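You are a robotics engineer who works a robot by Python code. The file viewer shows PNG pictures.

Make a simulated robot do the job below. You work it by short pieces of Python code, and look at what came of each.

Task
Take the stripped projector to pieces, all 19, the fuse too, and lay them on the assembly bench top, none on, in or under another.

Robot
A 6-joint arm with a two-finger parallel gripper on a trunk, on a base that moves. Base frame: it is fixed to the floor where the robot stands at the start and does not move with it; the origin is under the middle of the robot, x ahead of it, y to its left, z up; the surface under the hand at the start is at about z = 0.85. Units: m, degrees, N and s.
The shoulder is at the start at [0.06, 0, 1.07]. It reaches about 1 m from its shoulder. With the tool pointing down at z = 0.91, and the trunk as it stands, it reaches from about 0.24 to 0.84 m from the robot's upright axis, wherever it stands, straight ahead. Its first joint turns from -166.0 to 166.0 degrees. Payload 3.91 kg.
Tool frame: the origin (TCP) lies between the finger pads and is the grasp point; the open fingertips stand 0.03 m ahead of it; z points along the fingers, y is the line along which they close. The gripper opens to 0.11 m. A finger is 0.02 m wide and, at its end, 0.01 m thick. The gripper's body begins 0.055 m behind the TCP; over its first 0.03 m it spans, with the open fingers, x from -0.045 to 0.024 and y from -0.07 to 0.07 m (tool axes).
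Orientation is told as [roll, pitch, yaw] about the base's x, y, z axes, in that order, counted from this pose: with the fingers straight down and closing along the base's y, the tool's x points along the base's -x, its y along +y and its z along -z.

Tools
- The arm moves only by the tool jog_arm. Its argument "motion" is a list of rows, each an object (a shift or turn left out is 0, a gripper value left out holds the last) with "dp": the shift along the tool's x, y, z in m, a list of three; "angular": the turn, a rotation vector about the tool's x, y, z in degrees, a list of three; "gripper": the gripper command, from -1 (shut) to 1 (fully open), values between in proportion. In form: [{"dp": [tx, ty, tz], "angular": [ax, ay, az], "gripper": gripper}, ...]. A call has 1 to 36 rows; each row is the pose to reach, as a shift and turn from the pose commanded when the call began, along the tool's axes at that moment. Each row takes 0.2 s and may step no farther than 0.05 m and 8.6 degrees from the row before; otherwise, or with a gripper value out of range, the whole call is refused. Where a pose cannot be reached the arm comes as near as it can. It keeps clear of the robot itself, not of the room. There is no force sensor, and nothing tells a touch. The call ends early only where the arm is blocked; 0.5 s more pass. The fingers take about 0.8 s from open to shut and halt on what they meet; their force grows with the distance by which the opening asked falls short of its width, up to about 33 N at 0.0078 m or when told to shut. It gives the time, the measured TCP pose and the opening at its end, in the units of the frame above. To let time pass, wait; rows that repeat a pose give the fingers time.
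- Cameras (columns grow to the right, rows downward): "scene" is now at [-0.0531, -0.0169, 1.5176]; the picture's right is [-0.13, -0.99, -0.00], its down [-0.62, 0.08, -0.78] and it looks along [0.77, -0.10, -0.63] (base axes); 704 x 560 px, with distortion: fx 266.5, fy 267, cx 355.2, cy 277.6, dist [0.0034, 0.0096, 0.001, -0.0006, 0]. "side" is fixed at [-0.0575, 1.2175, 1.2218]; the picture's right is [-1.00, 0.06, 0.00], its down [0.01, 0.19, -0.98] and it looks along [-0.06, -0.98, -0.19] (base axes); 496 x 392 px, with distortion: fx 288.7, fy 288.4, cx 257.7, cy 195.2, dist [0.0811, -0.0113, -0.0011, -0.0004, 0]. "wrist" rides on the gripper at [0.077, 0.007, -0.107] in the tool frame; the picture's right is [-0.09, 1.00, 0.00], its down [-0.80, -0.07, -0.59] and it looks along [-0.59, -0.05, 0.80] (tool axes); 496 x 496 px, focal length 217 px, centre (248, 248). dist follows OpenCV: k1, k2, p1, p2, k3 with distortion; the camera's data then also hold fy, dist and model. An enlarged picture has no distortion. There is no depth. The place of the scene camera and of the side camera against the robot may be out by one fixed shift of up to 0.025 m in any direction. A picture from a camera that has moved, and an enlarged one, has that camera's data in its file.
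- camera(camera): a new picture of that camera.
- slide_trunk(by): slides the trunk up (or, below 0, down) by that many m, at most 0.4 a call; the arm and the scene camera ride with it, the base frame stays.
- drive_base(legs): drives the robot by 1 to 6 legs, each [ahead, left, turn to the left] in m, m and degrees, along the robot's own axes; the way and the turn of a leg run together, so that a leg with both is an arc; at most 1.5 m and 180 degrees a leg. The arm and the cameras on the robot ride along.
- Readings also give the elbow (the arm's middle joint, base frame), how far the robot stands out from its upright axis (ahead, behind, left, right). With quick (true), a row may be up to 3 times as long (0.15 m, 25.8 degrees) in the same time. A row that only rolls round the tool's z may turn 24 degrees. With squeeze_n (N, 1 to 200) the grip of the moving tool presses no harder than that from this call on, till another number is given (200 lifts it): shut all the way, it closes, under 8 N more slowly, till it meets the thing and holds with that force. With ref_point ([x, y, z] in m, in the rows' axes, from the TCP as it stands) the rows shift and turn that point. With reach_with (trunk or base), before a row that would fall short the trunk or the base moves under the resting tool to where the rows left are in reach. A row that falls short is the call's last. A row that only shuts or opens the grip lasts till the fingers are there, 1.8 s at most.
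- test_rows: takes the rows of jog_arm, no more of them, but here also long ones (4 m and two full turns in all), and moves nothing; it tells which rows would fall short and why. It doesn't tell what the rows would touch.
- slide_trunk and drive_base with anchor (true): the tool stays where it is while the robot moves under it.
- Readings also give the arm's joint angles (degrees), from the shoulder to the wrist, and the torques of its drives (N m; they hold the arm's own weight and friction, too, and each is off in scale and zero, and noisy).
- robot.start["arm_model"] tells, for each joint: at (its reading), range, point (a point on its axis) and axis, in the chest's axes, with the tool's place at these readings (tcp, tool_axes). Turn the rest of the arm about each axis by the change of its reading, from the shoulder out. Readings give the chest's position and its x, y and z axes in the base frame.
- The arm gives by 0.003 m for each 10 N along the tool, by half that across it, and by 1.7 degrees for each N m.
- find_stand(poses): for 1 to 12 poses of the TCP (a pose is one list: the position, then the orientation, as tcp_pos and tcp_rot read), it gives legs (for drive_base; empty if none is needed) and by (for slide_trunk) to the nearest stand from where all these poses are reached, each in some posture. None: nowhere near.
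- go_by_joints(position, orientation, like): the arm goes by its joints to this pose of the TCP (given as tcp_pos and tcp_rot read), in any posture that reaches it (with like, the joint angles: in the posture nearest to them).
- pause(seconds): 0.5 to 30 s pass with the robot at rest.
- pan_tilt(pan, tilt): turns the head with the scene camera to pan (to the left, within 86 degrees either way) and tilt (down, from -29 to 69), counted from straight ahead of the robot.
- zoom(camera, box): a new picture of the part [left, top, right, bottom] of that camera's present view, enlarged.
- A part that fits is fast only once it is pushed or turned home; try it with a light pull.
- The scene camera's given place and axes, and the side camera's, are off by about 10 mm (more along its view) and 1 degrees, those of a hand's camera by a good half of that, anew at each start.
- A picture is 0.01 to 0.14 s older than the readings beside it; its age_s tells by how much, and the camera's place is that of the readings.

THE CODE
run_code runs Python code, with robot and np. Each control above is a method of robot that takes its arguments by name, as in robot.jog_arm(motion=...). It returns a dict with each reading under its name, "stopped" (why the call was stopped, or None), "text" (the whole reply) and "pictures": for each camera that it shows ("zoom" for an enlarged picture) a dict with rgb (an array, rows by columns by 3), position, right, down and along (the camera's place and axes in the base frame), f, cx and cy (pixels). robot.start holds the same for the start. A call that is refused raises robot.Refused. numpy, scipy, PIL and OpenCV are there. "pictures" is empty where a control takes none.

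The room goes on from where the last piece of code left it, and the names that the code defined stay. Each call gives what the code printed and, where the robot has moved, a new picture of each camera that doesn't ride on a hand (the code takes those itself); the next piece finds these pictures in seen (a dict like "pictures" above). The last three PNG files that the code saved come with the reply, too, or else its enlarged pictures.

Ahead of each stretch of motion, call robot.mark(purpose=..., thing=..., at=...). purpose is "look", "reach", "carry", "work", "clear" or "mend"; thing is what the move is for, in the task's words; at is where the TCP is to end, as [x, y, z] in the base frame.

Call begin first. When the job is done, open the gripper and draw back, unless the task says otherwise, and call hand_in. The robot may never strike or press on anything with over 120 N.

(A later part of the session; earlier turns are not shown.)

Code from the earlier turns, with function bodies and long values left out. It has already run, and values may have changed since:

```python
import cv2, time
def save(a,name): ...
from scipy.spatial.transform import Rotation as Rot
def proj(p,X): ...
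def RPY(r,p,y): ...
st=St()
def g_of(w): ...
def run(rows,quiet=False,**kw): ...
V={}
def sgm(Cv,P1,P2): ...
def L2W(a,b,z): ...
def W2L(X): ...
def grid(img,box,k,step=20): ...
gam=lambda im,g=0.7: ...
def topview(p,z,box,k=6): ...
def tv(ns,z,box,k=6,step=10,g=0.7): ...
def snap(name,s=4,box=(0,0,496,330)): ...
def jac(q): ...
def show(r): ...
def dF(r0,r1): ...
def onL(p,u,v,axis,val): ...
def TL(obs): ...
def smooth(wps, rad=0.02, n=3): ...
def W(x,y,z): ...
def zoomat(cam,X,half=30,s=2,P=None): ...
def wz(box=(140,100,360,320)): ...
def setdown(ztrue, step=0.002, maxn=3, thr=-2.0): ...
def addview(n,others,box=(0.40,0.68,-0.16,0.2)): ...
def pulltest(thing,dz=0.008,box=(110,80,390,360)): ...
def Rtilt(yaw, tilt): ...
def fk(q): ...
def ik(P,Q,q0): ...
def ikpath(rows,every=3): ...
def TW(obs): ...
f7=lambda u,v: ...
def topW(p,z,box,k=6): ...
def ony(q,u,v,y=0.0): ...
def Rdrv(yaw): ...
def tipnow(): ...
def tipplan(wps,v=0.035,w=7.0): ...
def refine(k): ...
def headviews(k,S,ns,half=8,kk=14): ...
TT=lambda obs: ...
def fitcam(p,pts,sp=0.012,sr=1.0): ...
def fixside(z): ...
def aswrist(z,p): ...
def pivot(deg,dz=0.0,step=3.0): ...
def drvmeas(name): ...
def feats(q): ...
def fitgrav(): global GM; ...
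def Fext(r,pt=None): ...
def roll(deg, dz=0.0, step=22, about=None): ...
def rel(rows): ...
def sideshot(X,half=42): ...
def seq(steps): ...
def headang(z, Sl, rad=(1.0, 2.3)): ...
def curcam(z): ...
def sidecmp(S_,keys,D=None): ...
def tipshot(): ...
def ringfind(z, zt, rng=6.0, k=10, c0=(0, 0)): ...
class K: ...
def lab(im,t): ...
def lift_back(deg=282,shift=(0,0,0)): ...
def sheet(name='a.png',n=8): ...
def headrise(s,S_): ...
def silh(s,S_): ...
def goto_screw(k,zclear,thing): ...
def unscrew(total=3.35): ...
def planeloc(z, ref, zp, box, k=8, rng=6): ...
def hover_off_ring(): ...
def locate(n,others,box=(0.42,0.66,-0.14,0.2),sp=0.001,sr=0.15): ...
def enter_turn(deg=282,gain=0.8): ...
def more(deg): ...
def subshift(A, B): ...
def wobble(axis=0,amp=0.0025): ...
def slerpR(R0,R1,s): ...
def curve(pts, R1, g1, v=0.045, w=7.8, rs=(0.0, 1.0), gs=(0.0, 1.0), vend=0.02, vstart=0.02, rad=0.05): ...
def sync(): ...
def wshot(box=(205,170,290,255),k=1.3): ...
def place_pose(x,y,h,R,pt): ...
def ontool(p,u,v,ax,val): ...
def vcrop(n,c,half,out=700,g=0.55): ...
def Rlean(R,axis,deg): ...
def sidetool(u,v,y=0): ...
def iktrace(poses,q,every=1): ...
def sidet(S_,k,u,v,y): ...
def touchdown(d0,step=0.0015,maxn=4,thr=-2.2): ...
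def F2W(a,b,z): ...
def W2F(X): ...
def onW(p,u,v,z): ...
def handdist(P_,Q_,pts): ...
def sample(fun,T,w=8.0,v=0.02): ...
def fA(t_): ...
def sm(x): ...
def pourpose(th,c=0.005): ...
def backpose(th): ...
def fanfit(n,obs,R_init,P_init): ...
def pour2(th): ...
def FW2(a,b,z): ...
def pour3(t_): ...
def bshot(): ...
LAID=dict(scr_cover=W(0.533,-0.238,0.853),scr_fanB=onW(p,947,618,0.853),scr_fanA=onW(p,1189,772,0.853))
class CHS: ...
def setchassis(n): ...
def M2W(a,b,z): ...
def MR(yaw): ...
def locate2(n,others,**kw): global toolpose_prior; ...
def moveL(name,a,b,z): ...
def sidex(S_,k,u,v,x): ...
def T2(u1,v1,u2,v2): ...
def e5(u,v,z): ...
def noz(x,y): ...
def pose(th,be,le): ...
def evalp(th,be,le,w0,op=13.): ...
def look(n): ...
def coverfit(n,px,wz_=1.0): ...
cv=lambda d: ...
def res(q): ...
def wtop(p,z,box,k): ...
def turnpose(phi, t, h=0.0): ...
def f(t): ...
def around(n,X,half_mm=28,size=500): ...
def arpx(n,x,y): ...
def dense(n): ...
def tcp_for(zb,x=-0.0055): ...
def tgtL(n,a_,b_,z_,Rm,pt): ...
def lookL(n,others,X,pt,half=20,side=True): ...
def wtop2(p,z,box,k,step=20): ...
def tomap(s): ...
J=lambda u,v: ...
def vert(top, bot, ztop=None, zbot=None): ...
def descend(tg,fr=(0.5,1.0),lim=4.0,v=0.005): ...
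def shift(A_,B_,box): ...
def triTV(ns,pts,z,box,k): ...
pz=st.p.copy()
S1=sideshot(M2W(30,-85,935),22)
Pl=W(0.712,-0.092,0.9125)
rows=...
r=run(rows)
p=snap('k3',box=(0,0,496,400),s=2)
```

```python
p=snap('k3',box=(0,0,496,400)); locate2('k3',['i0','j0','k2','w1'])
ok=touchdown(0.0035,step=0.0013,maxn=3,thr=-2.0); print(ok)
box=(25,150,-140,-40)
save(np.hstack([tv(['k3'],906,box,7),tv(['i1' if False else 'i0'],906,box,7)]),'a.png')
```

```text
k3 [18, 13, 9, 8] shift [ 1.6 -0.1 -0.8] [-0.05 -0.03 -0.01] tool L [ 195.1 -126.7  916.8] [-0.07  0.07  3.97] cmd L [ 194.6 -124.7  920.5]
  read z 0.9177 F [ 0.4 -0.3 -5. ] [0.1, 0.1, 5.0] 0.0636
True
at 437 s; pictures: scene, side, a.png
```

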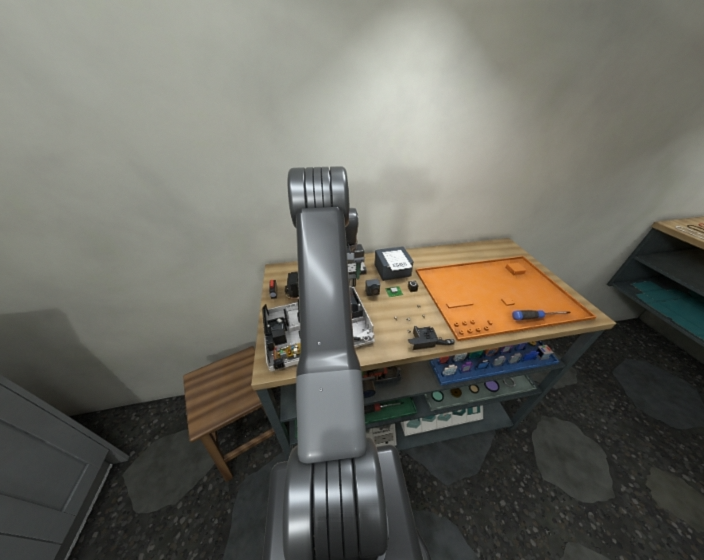

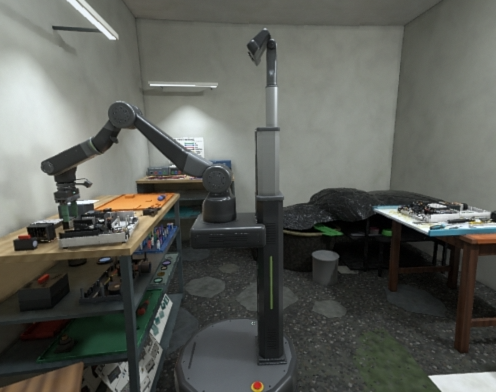

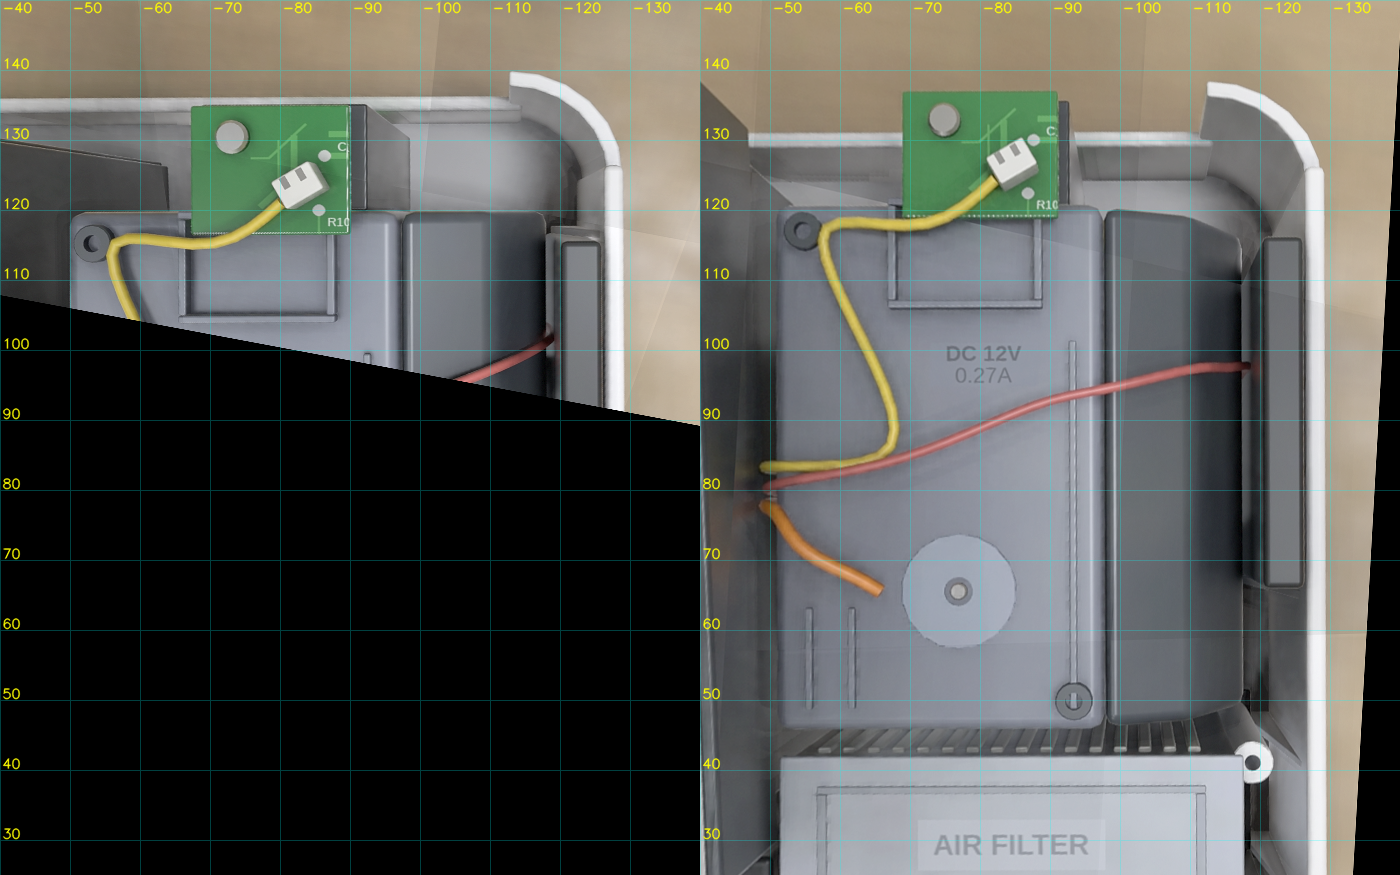

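```python
robot.mark(purpose='clear',thing='air filter',at=[0.712,-0.09,0.95])
r=run([(st.p+[0,0,0.002],st.R,g_of(0.069)),(st.p+[0,0,0.002],st.R,g_of(0.075))],squeeze_n=200)
LAID['filter']=W(0.723,-0.087,0.87)
robot.mark(purpose='reach',thing='blower',at=[float(x) for x in M2W(83.4,-105,929)])
tg=M2W(83.4,-105,951)+[-0.001,-0.002,0.001]
rows=curve([st.p+[0,0,0.045],tg+[0.02,0,0.03],tg+[0,0,0.012],tg],MR(88.3),g_of(0.080),rs=(0.17,0.9),gs=(0.2,0.6),v=0.035,vstart=0.01,vend=0.006,rad=0.02)
print(len(rows)); r=run(rows)
lookL('m0',['i0','k2','k3','j0','w1'],L2W(83.4,-105,908),[0,0,0.03],half=70)
```

```text
t 437.3 L [ 195.7 -123.1  917.7] pos [0.7129, -0.0902, 0.9177] rot [0.1, 0.2, 5.0] w 0.0743 stop None 
  err mm [ 0.9  1.8 -1.3] J [2.1, 60.8, 0.0, 54.7, 0.0, 64.6, -7.1] T [0.92, -27.99, -0.03, -6.83, -0.97, -0.06, 0.09]
15
t 440.8 L [  85.9 -101.6  950.3] pos [0.601, -0.0866, 0.9503] rot [0.2, 0.0, 98.9] w 0.0787 stop None 
  err mm [ 2.1  2.1 -1.7] J [2.2, 46.2, 0.0, 78.7, 0.0, 55.2, -101.1] T [1.32, -22.34, 0.27, -6.5, -0.95, -0.12, 0.13]
m0 [62, 26, 8, 36, 30] shift [ 1.  -0.2 -0. ] [ 0.02  0.04 -0.05] tool L [  84.8 -104.8  950.2] [ 0.2  -0.05 97.83] cmd L [  83.5 -103.4  952. ]
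target in tool [ 0.3  1.3 42.2]
at 441 s; pictures: scene, side, b.png, a.png
```

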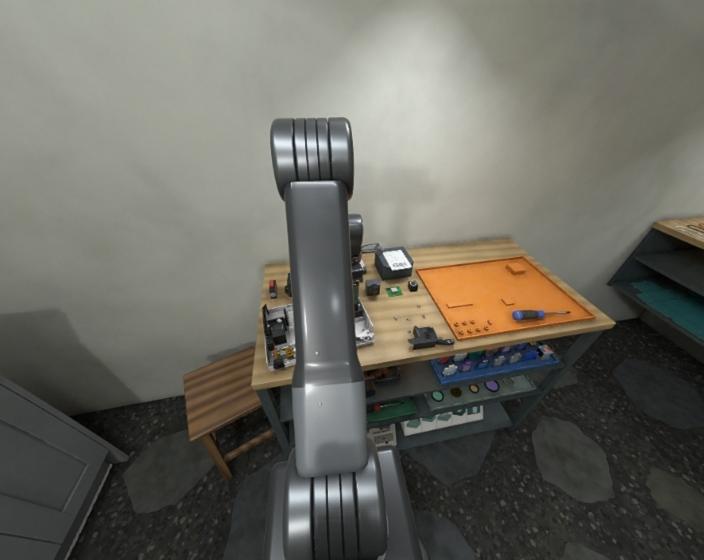

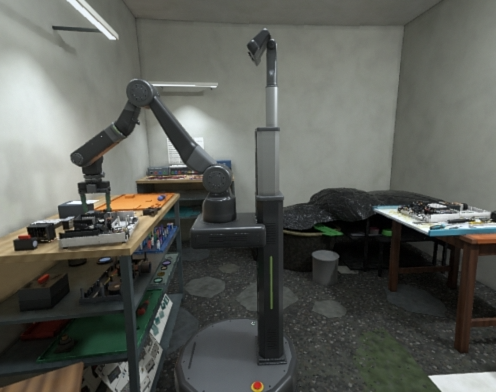

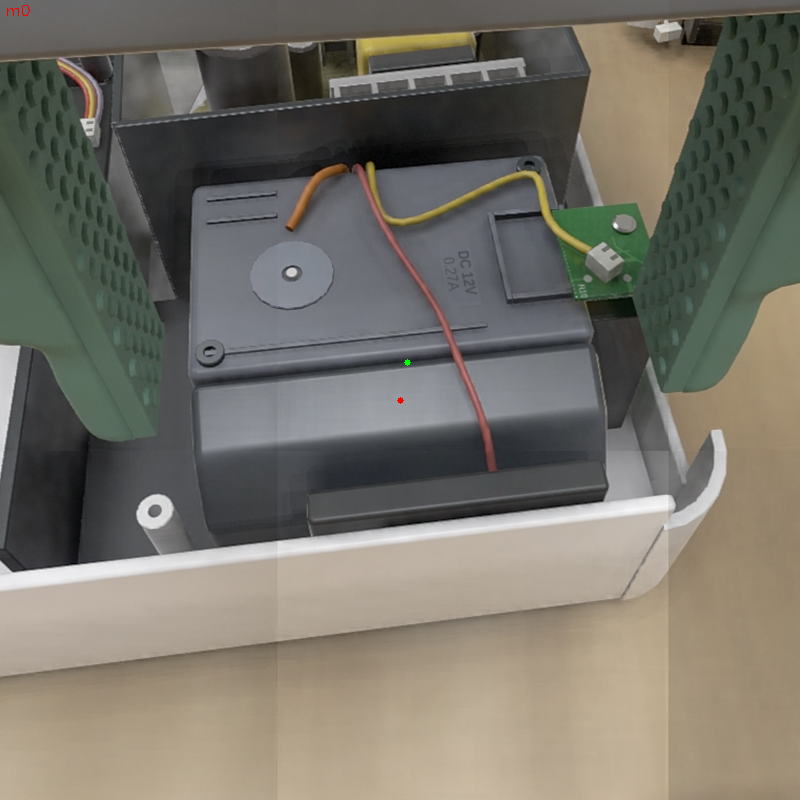

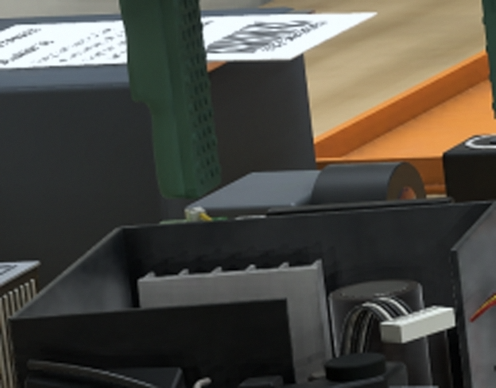

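```python
ok=descend(moveL('m0',83.2,-105.2,929),(0.45,0.78,1.0),lim=3.5)
if ok:
    r=run([(st.p,st.R,-1.0)],squeeze_n=200); print(Fext(r))
    S1=sideshot(M2W(80,5,905),20)
    F=pulltest('blower',0.004,(90,100,410,340)); print(Fext(st.last))
    S2=sideshot(M2W(80,5,905),20); A_=S1['rgb'].astype(np.float32).mean(2); B_=S2['rgb'].astype(np.float32).mean(2)
    for n,bx in dict(cap=(395,165,490,260),wall=(135,195,200,330)).items(): print(n,shift(A_,B_,bx))
else: lookL('m1',['m0','i0'],L2W(83.4,-105,908),[0,0,0.03],half=70)
```

```text
z 0.9406 Fext [-0.3 -0.3  0.8] dF [-0.3  0.8  0.9]
  z 0.9340 Fext [ 0.2 -0.4 -1.2] dF [ 0.1  0.7 -1.1]
  z 0.9288 Fext [-0.1 -0.8 -0.4] dF [-0.2  0.6 -0.1]
t 443.9 L [ 85.2 -99.6 929.2] pos [0.6, -0.0847, 0.9292] rot [0.2, -0.1, 98.7] w 0.0737 stop None 
  err mm [ 2.6  4.7 -1.6] J [2.2, 48.1, 0.0, 79.5, 0.0, 52.6, -101.1] T [0.44, -21.56, 0.68, -5.52, -0.77, -0.09, 0.11]
(array([-0.3, -0.3, -1.8]), 0.04)
t 444.3 L [ 85.2 -99.6 929.2] pos [0.6, -0.0847, 0.9292] rot [0.2, -0.1, 98.7] w 0.0737 stop None 
  err mm [ 2.6  4.7 -5.6] J [2.3, 47.9, 0.0, 79.6, 0.0, 52.5, -101.1] T [2.69, -26.92, 0.31, -7.94, -1.66, 0.64, -0.02]
pull F [-3.1 -2.7 11.9]
(array([-3.7, -3.1, 10.3]), -0.09)
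cap (array([ 0.02, -0.03], dtype=float32), 1.0)
wall (array([-0.  , -0.01], dtype=float32), 1.0)
at 444 s; pictures: scene, side, a.png
```

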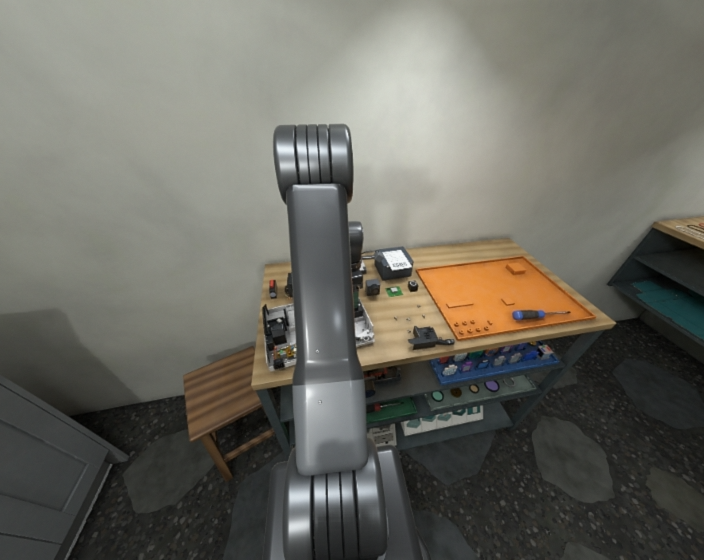

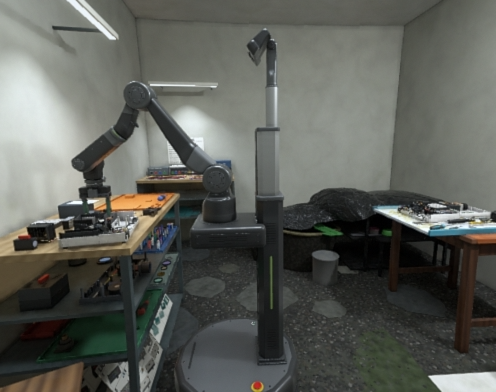

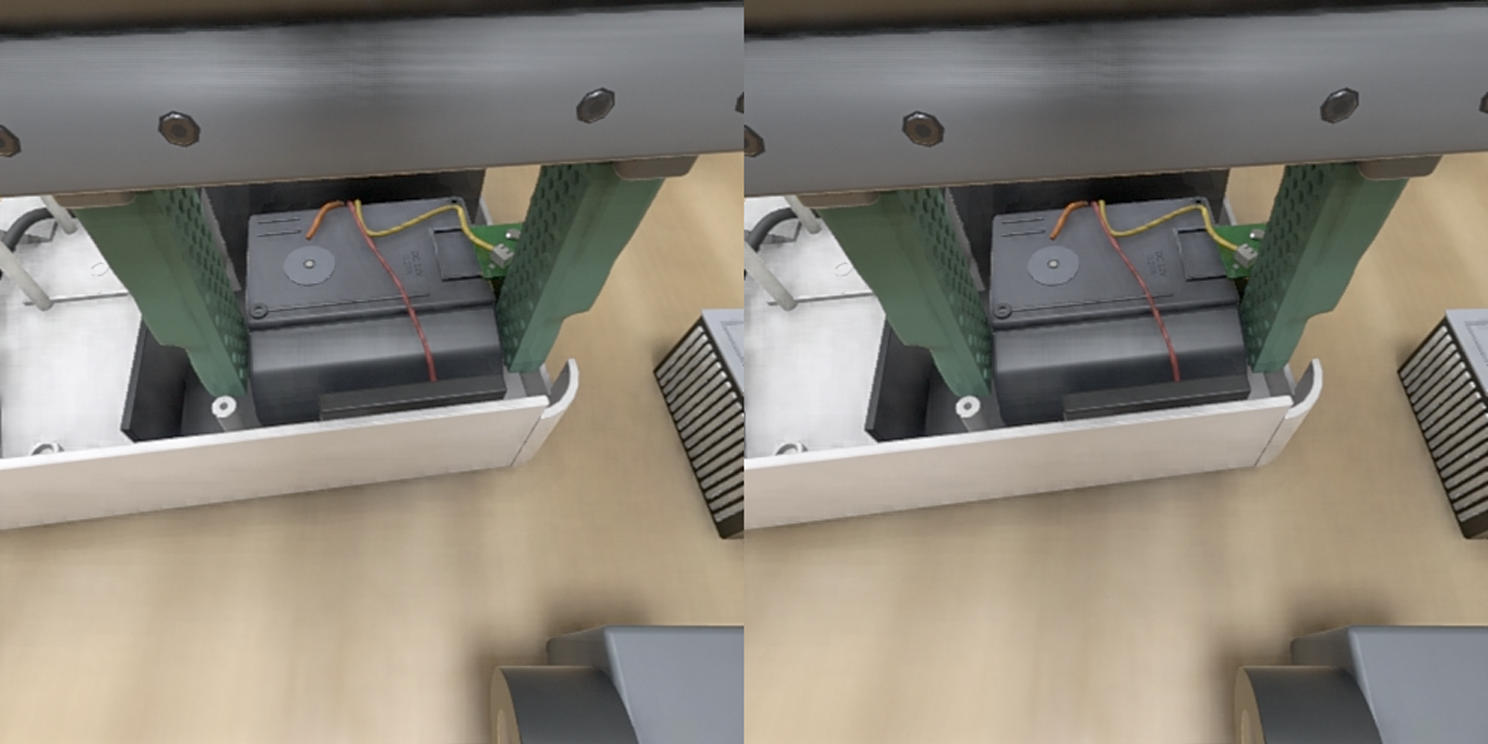

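```python
w0_=wz((90,100,410,340))['rgb']
robot.mark(purpose='work',thing='blower',at=[float(x) for x in st.p+[0.002,0.003,0.003]])
r=run([(st.p+[0.0015,0.002,0.003],st.R,-1.0)]); print(Fext(r))
S2=sideshot(M2W(80,5,905),20); B_=S2['rgb'].astype(np.float32).mean(2)
for n,bx in dict(cap=(395,165,490,260),wall=(135,195,200,330),wallR=(380,105,490,150),louvre=(10,300,440,385)).items(): print(n,shift(A_,B_,bx))
w1_=wz((90,100,410,340))['rgb']
a_=w0_.astype(np.float32).mean(2); b_=w1_.astype(np.float32).mean(2)
for n,bx in dict(blower=(175,150,310,250),case=(60,270,340,340),filt=(430,200,495,370),lens=(330,410,495,495)).items(): print(n,shift(a_,b_,bx))
save(gam(np.hstack([w0_,w1_])),'a.png')
```

```text
t 444.8 L [ 84.7 -99.7 934.2] pos [0.5996, -0.0849, 0.9342] rot [0.0, 0.1, 99.2] w 0.0737 stop None 
  err mm [ 0.7  2.5 -3.6] J [2.1, 47.6, 0.0, 79.5, -0.2, 52.7, -101.1] T [1.66, -26.94, 0.42, -9.47, -1.07, 0.05, 0.22]
(array([-0.7, -0.2,  9.3]), 0.15)
cap (array([-3.78, -4.85], dtype=float32), 0.986)
wall (array([-4.29, -3.11], dtype=float32), 0.896)
wallR (array([-0.81, -0.99], dtype=float32), 0.225)
louvre (array([-1.6 ,  0.76], dtype=float32), 0.974)
blower (array([0.08, 0.2 ], dtype=float32), 0.993)
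case (array([-0.39, -0.28], dtype=float32), 0.986)
filt (array([-6.86,  6.37], dtype=float32), 0.933)
lens (array([-10.27,   5.04], dtype=float32), 0.992)
at 445 s; pictures: scene, side, a.png
```

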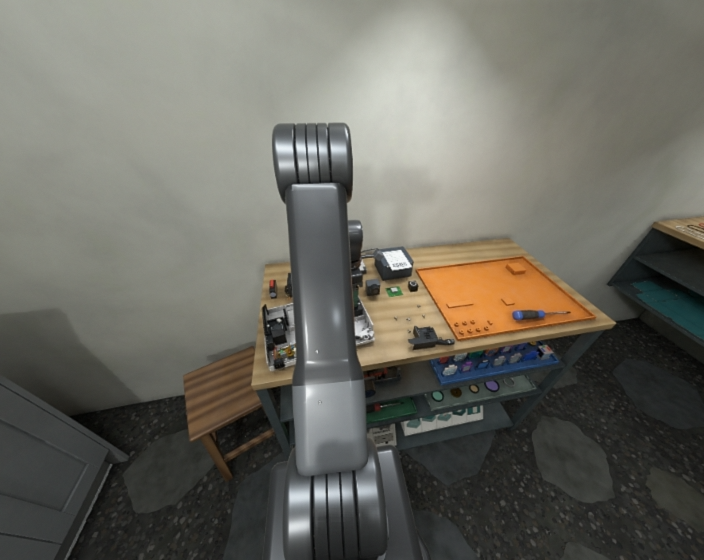

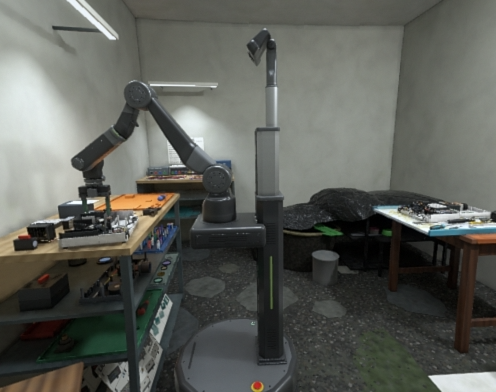

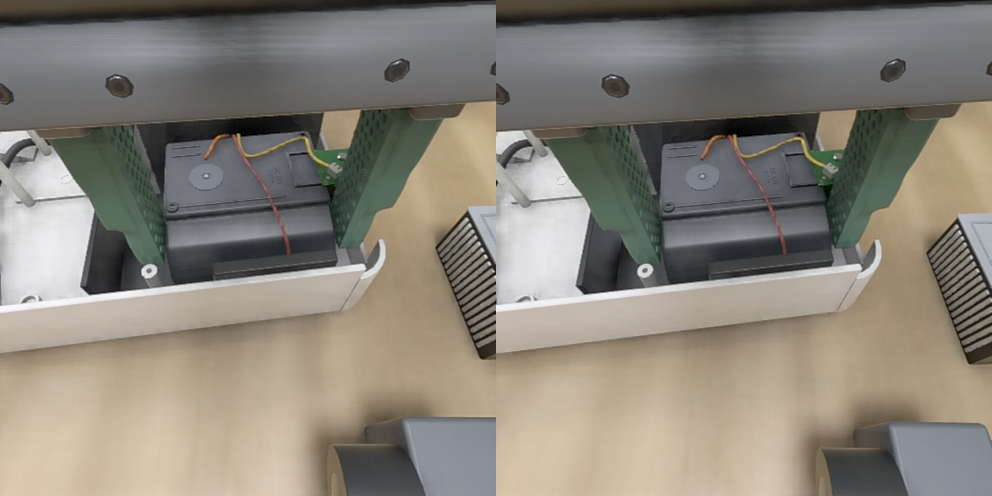

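```python
robot.mark(purpose='clear',thing='blower',at=[float(x) for x in M2W(83.4,-105,975)])
r=run([(st.p+[0,0,-0.003],st.R,-1.0),(st.p+[0,0,-0.006],st.R,-1.0),(st.p+[0,0,-0.0068],st.R,-1.0)]); print(Fext(r))
r=run([(st.p,st.R,g_of(0.079))]); print(Fext(r))
box=(-85,145,40,185)
print([n for n in V if n[0] in 'cbd'])
save(np.hstack([tv(['j0'],890,(-30,145,40,185),5.5),tv(['j1'],890,(-30,145,40,185),5.5)]),'a.png')
```

```text
t 445.6 L [  86.3 -100.8  929.5] pos [0.6013, -0.0857, 0.9295] rot [-0.1, 0.0, 99.5] w 0.0738 stop None 
  err mm [ 2.4  1.7 -1.5] J [2.2, 48.1, 0.0, 79.4, 0.0, 52.2, -101.7] T [-0.11, -22.84, 0.91, -6.89, -0.55, 0.08, 0.54]
(array([-0.9,  1.6,  1.7]), 0.48)
t 446.4 L [ 86.8 -99.1 928.8] pos [0.6015, -0.084, 0.9288] rot [0.0, 0.0, 98.7] w 0.0788 stop None 
  err mm [ 2.6  3.4 -2.2] J [2.1, 48.3, 0.0, 79.2, 0.0, 52.5, -100.8] T [0.92, -22.42, 0.64, -5.59, -0.69, -0.01, 0.12]
(array([-0.7, -0.2, -0.8]), 0.05)
['b1', 'b2', 'c1', 'c2', 'd1', 'c3']
at 446 s; pictures: scene, side, a.png
```

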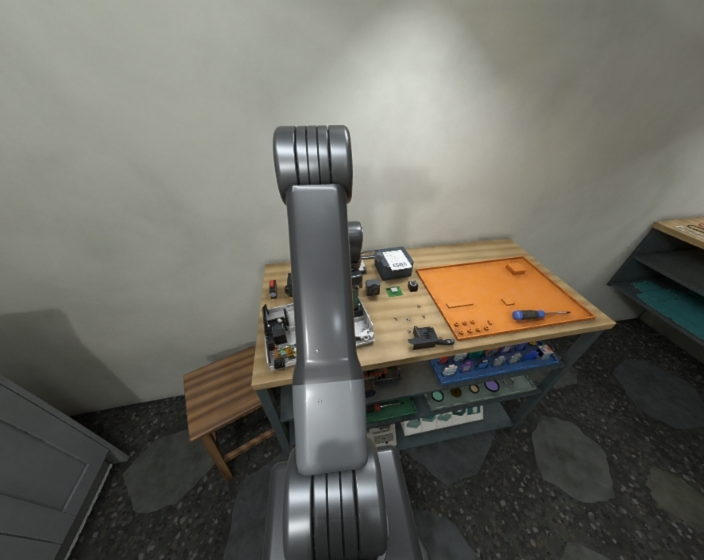

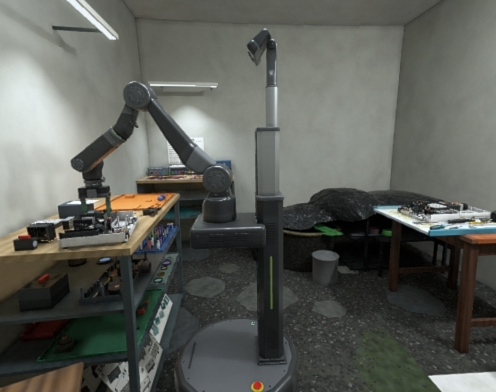

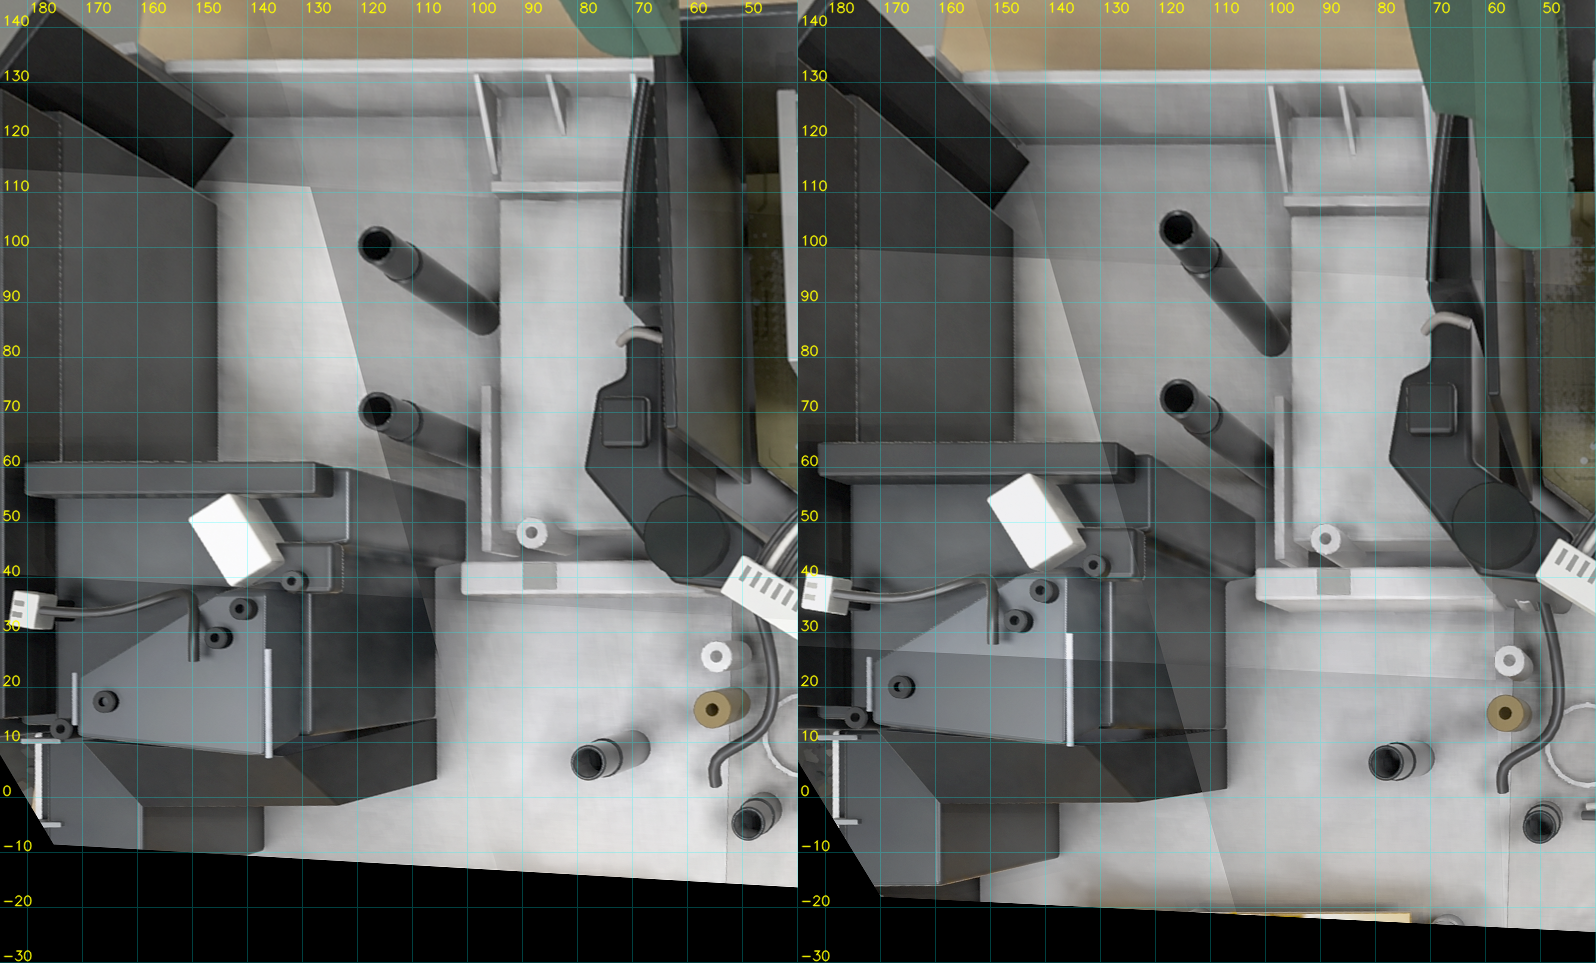

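```python
print(list(V))
box=(-90,150,-140,190)
save(tv(['w2'],885,box,5,step=20),'a.png'); save(tv(['w3'],885,box,5,step=20),'b.png')
```

```text
['w1', 'w2', 'w3', 'w3z', 'l1', 'lp', 'b1', 'b2', 'c1', 'c2', 'd1', 'w0', 's1', 's2', 's3', 's4', 't1', 't2', 't3', 't4', 't4z', 'tmp', 't5', 't5z', 't6', 't6z', 's5', 's6', 'p1', 'p2', 'p3', 'p4', 'p5', 'p6', 'p7', 'p8', 'p9', 'p10', 'p11', 'p12', 'p13', 'p14', 'p15', 'p16', 'p17', 'p18', 'p19', 'p20', 'f1', 'f2', 'f3', 'f4', 'f5', 'f6', 'f7', 'f8', 'f9', 'f10', 'f11', 'f12', 'f13', 'f14', 'p21', 'p22', 'p23', 'p24', 'c3', 'e0', 'e1', 'e2', 'e3', 'e4', 'e5', 'e6', 'f0', 'g0', 'g1', 'g2', 'h0', 'i0', 'i1', 'i2', 'i3', 'j0', 'j1', 'k0', 'k1', 'k2', 'k3', 'm0']
at 446 s; pictures: a.png, b.png
```

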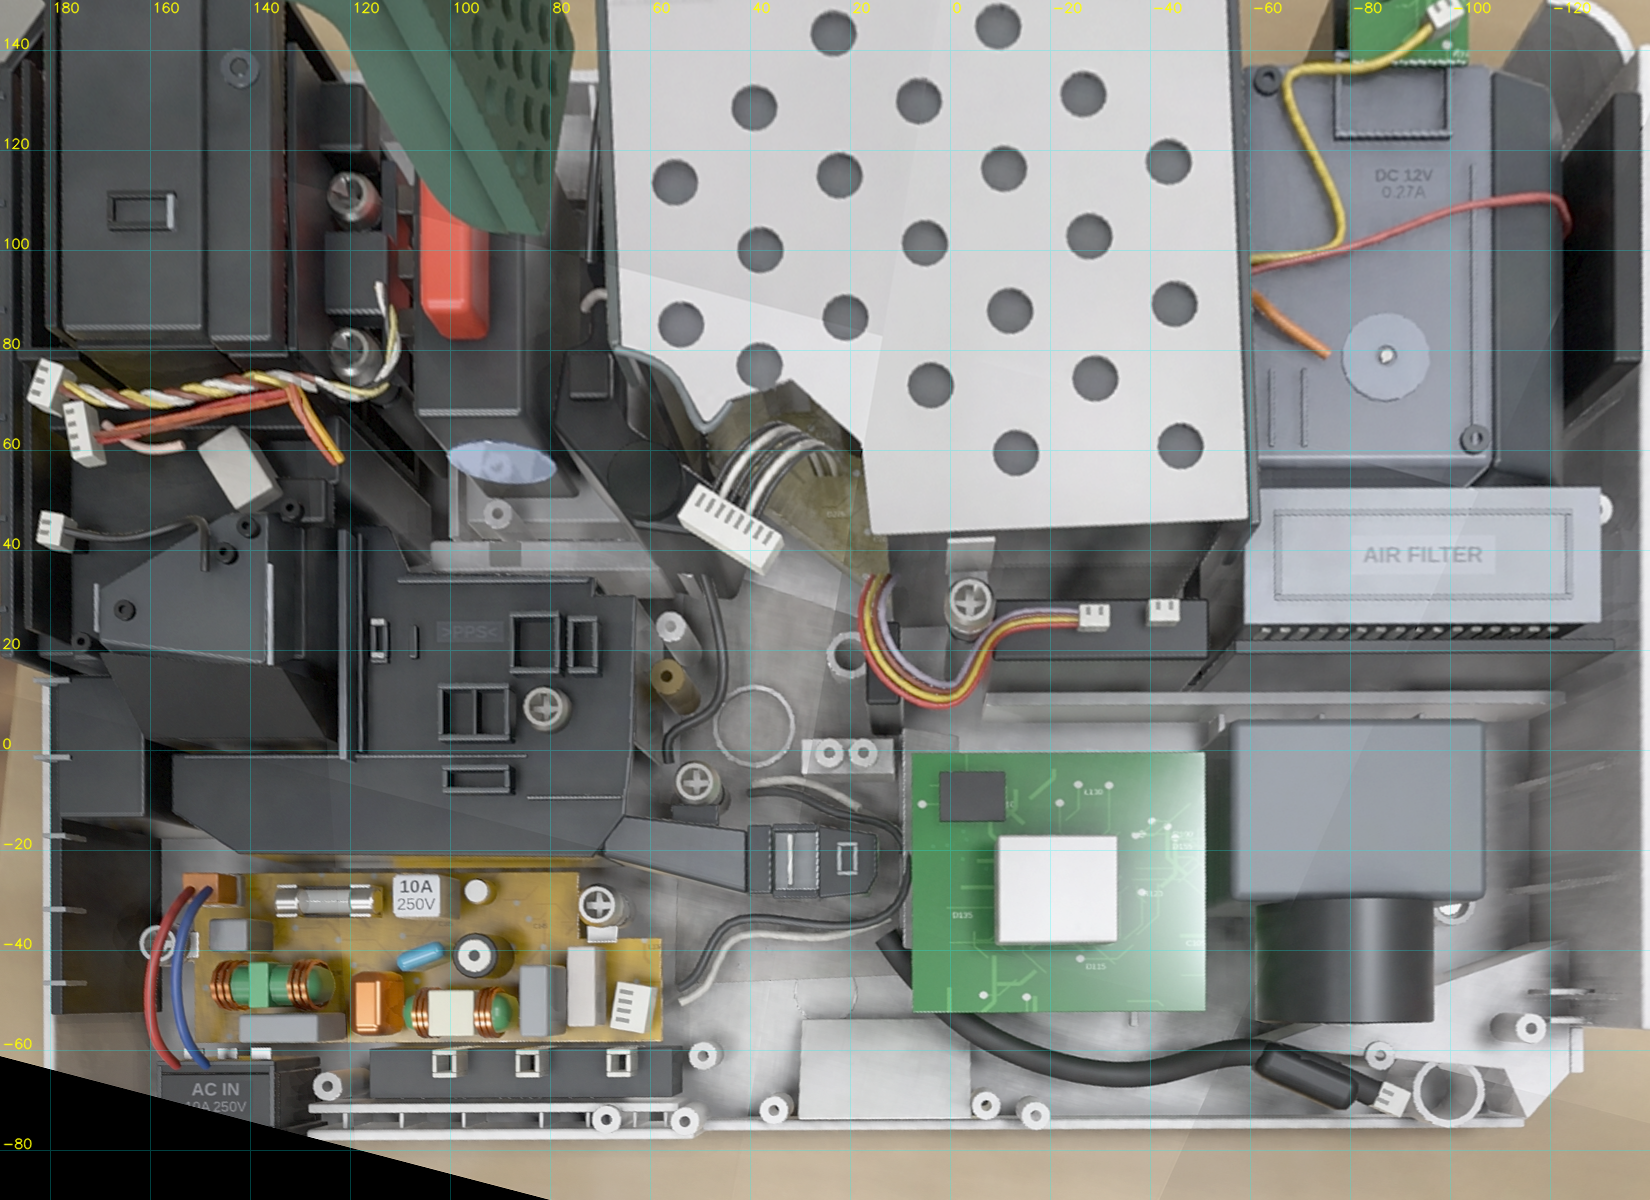

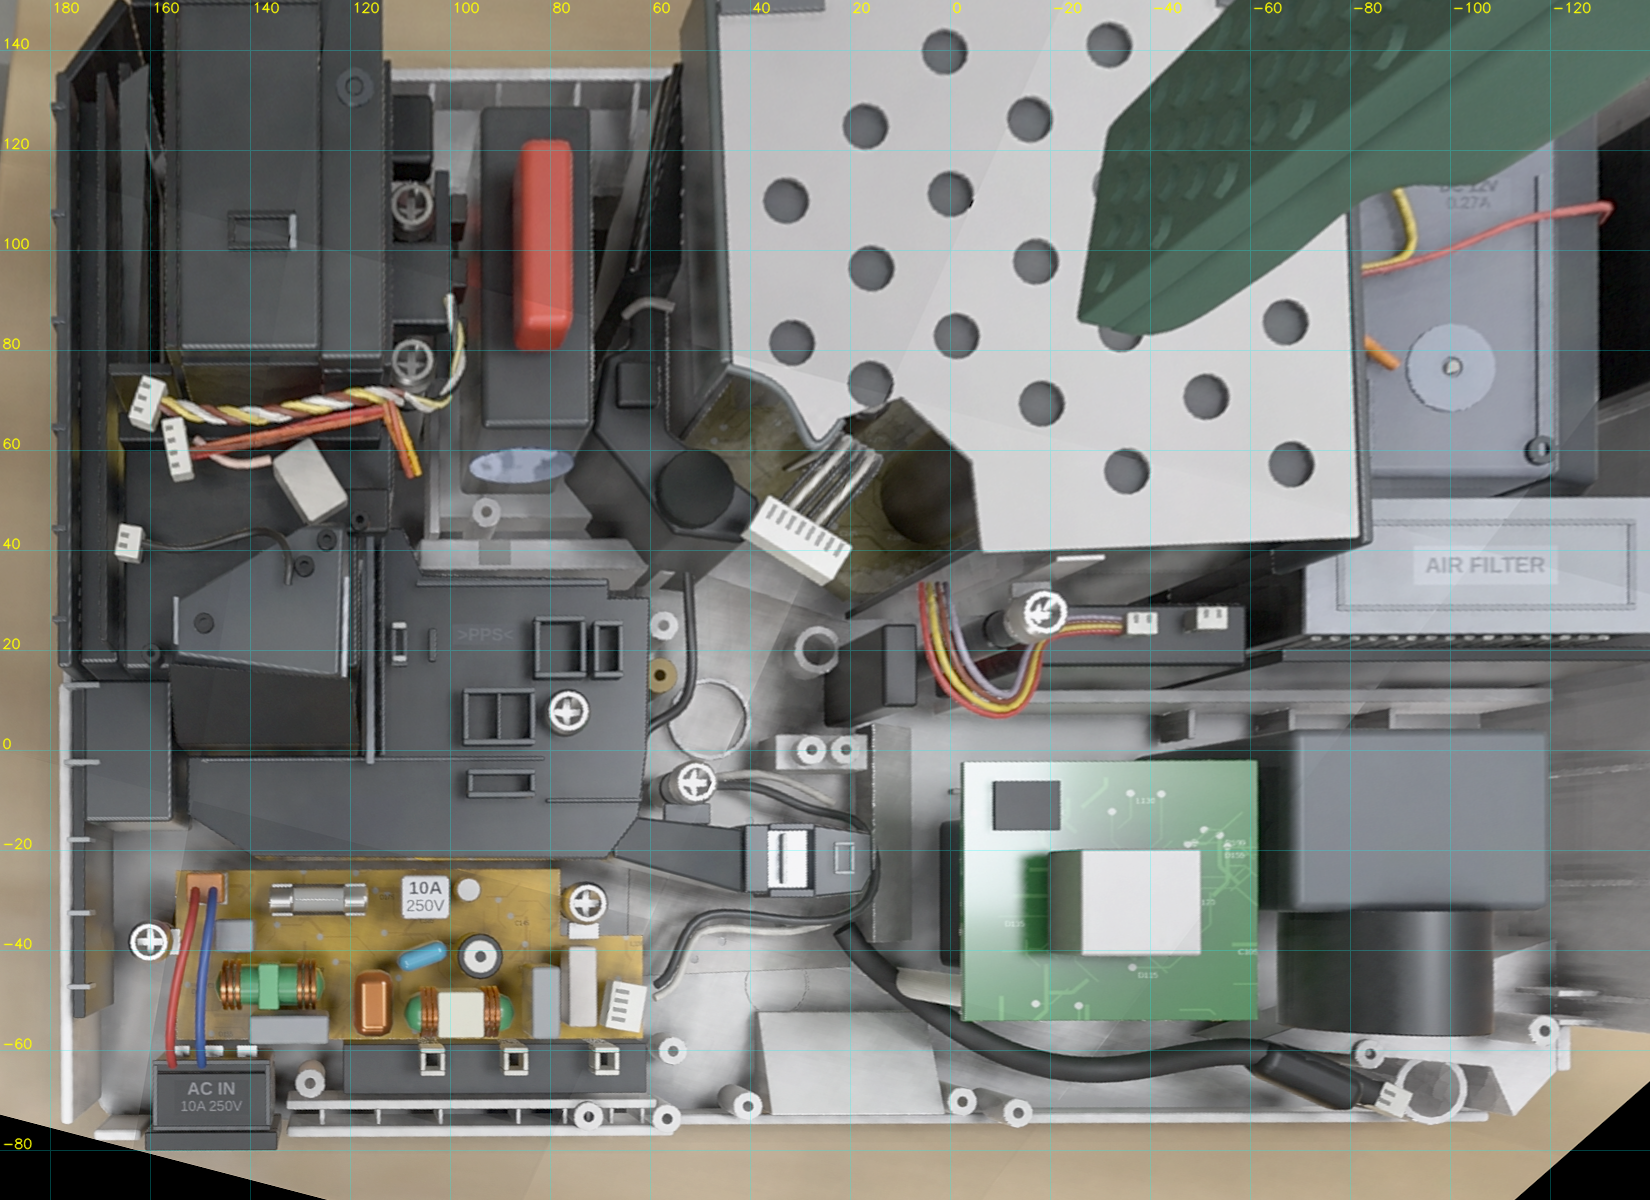

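```python
sc=zoomat('scene',W(0.60,-0.62,0.86),95,2); save(gam(sc['rgb'],0.85),'a.png')
sc2=zoomat('scene',W(0.46,-0.46,0.86),32,1); save(gam(sc2['rgb'],0.85),'b.png')
```

```text
at 446 s; pictures: a.png, b.png
```

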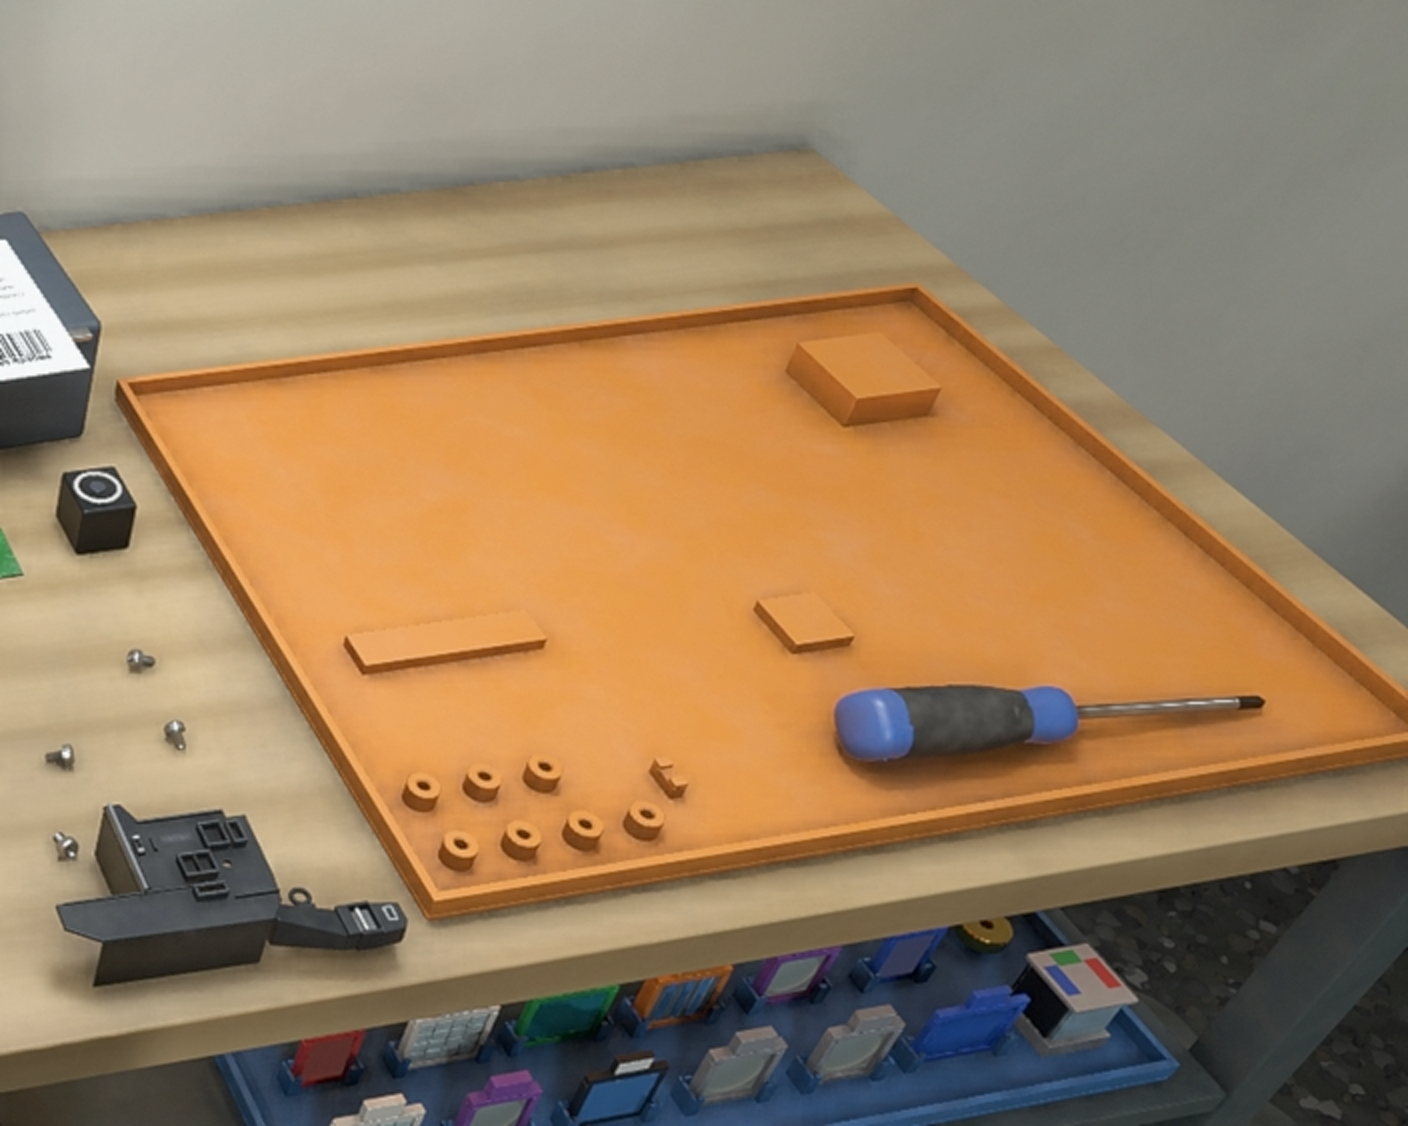

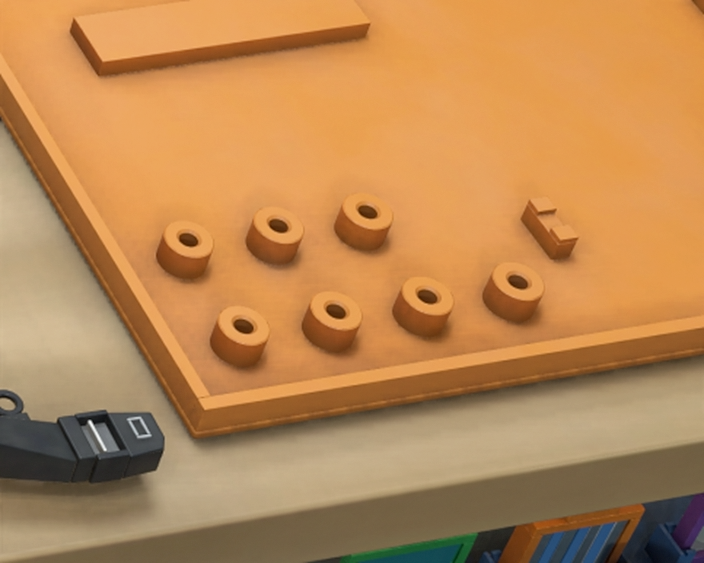

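```python
zt=0.860
cs=[onW(sc,*q,zt) for q in[(433,905),(118,382),(917,287)]]
O_=cs[0]; ex=(cs[1]-cs[0]); Lx=np.linalg.norm(ex); ex/=Lx; ey=(cs[2]-cs[1]); Ly=np.linalg.norm(ey); ey/=Ly; print(O_,Lx,Ly,np.degrees(np.arccos(ex@ey)))
Bm=np.linalg.pinv(np.stack([ex,ey],1))
def tc(u,v,z): return (Bm@(onW(sc,u,v,z)-O_)*1000).round(0)
print('nests',[tc(*q,0.864) for q in[(459,845),(521,835),(584,825),(645,814),(421,785),(483,777),(544,767)]])
print('fuse',tc(663,762,0.859),tc(678,783,0.859))
print('long',[tc(*q,0.856) for q in[(345,635),(364,662),(546,637),(527,610)]])
print('small',[tc(*q,0.856) for q in[(756,599),(798,643),(854,635),(811,592)]])
print('big',[tc(*q,0.868) for q in[(800,340),(853,399),(942,389),(884,332)]])
print('driver',tc(838,725,0.868),tc(1263,702,0.868))
```

```text
[ 0.4203 -0.3961  0.86  ] 0.3621101300333043 0.49252347140078045 89.67197285601976
nests [array([24., 23.]), array([24., 51.]), array([24., 80.]), array([ 25., 109.]), array([58., 23.]), array([57., 52.]), array([57., 81.])]
fuse [ 54. 138.] [ 42. 137.]
long [array([158.,  37.]), array([139.,  38.]), array([138., 130.]), array([157., 131.])]
small [array([143., 244.]), array([112., 245.]), array([112., 275.]), array([143., 273.])]
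big [array([318., 383.]), array([264., 377.]), array([263., 430.]), array([316., 434.])]
driver [ 52. 219.] [ 29. 415.]
at 446 s; pictures: none, as the robot has not moved
```

```python
X=L2W(-30,126.6,880); out=[]
for n,p in V.items():
    if n[0] in 'eh' or 'tool' not in p or n in('f0','f1','f2','f3','i1','i2','i3','tmp','c3'): continue
    d=X-np.array(p['position']); 
    if d@np.array(p['along'])<=0: continue
    u,v=proj(p,[X])[0]; H_,W_=p['rgb'].shape[:2]
    if 60<u<W_-60 and 60<v<H_-60:
        dl=Rot.from_euler('z',-9.2,degrees=True).apply(-d); out.append((round(np.linalg.norm(d)*1000),n,(dl*1000).round().tolist(),round(p['f'])))
out.sort()
for o in out[:40]: print(o)
```

```text
(157, 'p2', [-42.0, -41.0, 146.0], 868)
(170, 'p1', [-41.0, -40.0, 160.0], 868)
(177, 'p14', [34.0, 11.0, 173.0], 868)
(178, 'p23', [32.0, -115.0, 132.0], 868)
(181, 'p13', [32.0, 10.0, 178.0], 868)
(181, 'p7', [34.0, 12.0, 178.0], 868)
(184, 'p22', [25.0, -117.0, 140.0], 868)
(188, 'p19', [42.0, -103.0, 152.0], 868)
(189, 'p20', [34.0, 14.0, 185.0], 868)
(190, 'p5', [34.0, 15.0, 186.0], 868)
(197, 'p21', [30.0, -117.0, 156.0], 868)
(204, 'p18', [33.0, -101.0, 174.0], 868)
(212, 'g2', [-20.0, -123.0, 172.0], 868)
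(217, 'g1', [-20.0, -123.0, 177.0], 868)
(225, 'p4', [118.0, -100.0, 163.0], 868)
(226, 'g0', [-17.0, -121.0, 190.0], 868)
(230, 'd1', [-75.0, -141.0, 166.0], 868)
(240, 'p3', [117.0, -102.0, 183.0], 868)
(246, 'p24', [30.0, -116.0, 215.0], 868)
(256, 'b1', [-77.0, -140.0, 199.0], 868)
(270, 'w3', [0.0, -3.0, 270.0], 868)
(282, 'c1', [-72.0, -192.0, 194.0], 868)
(282, 't1', [-89.0, -41.0, 264.0], 868)
(286, 't2', [-61.0, -21.0, 278.0], 651)
(296, 'w2', [-19.0, -121.0, 270.0], 868)
(302, 't3', [-37.0, -26.0, 298.0], 651)
(312, 'i0', [107.0, -229.0, 183.0], 868)
(329, 't6', [53.0, -37.0, 323.0], 868)
(333, 't4', [114.0, -60.0, 307.0], 868)
(358, 't5', [154.0, 56.0, 319.0], 868)
(544, 'f6', [-13.0, -544.0, -6.0], 868)
(569, 'f5', [-19.0, -569.0, 1.0], 868)
(584, 'f10', [-73.0, -579.0, 24.0], 868)
(586, 'f12', [-74.0, -581.0, 16.0], 868)
at 446 s; pictures: none, as the robot has not moved
```

```python
X=L2W(-33,126.6,880)
save(np.vstack([np.hstack([around(n,X,30,600) for n in ns]) for ns in(['p2','p14','w3'],['g2','p4','p23'])]),'a.png')
```

```text
at 446 s; pictures: a.png
```

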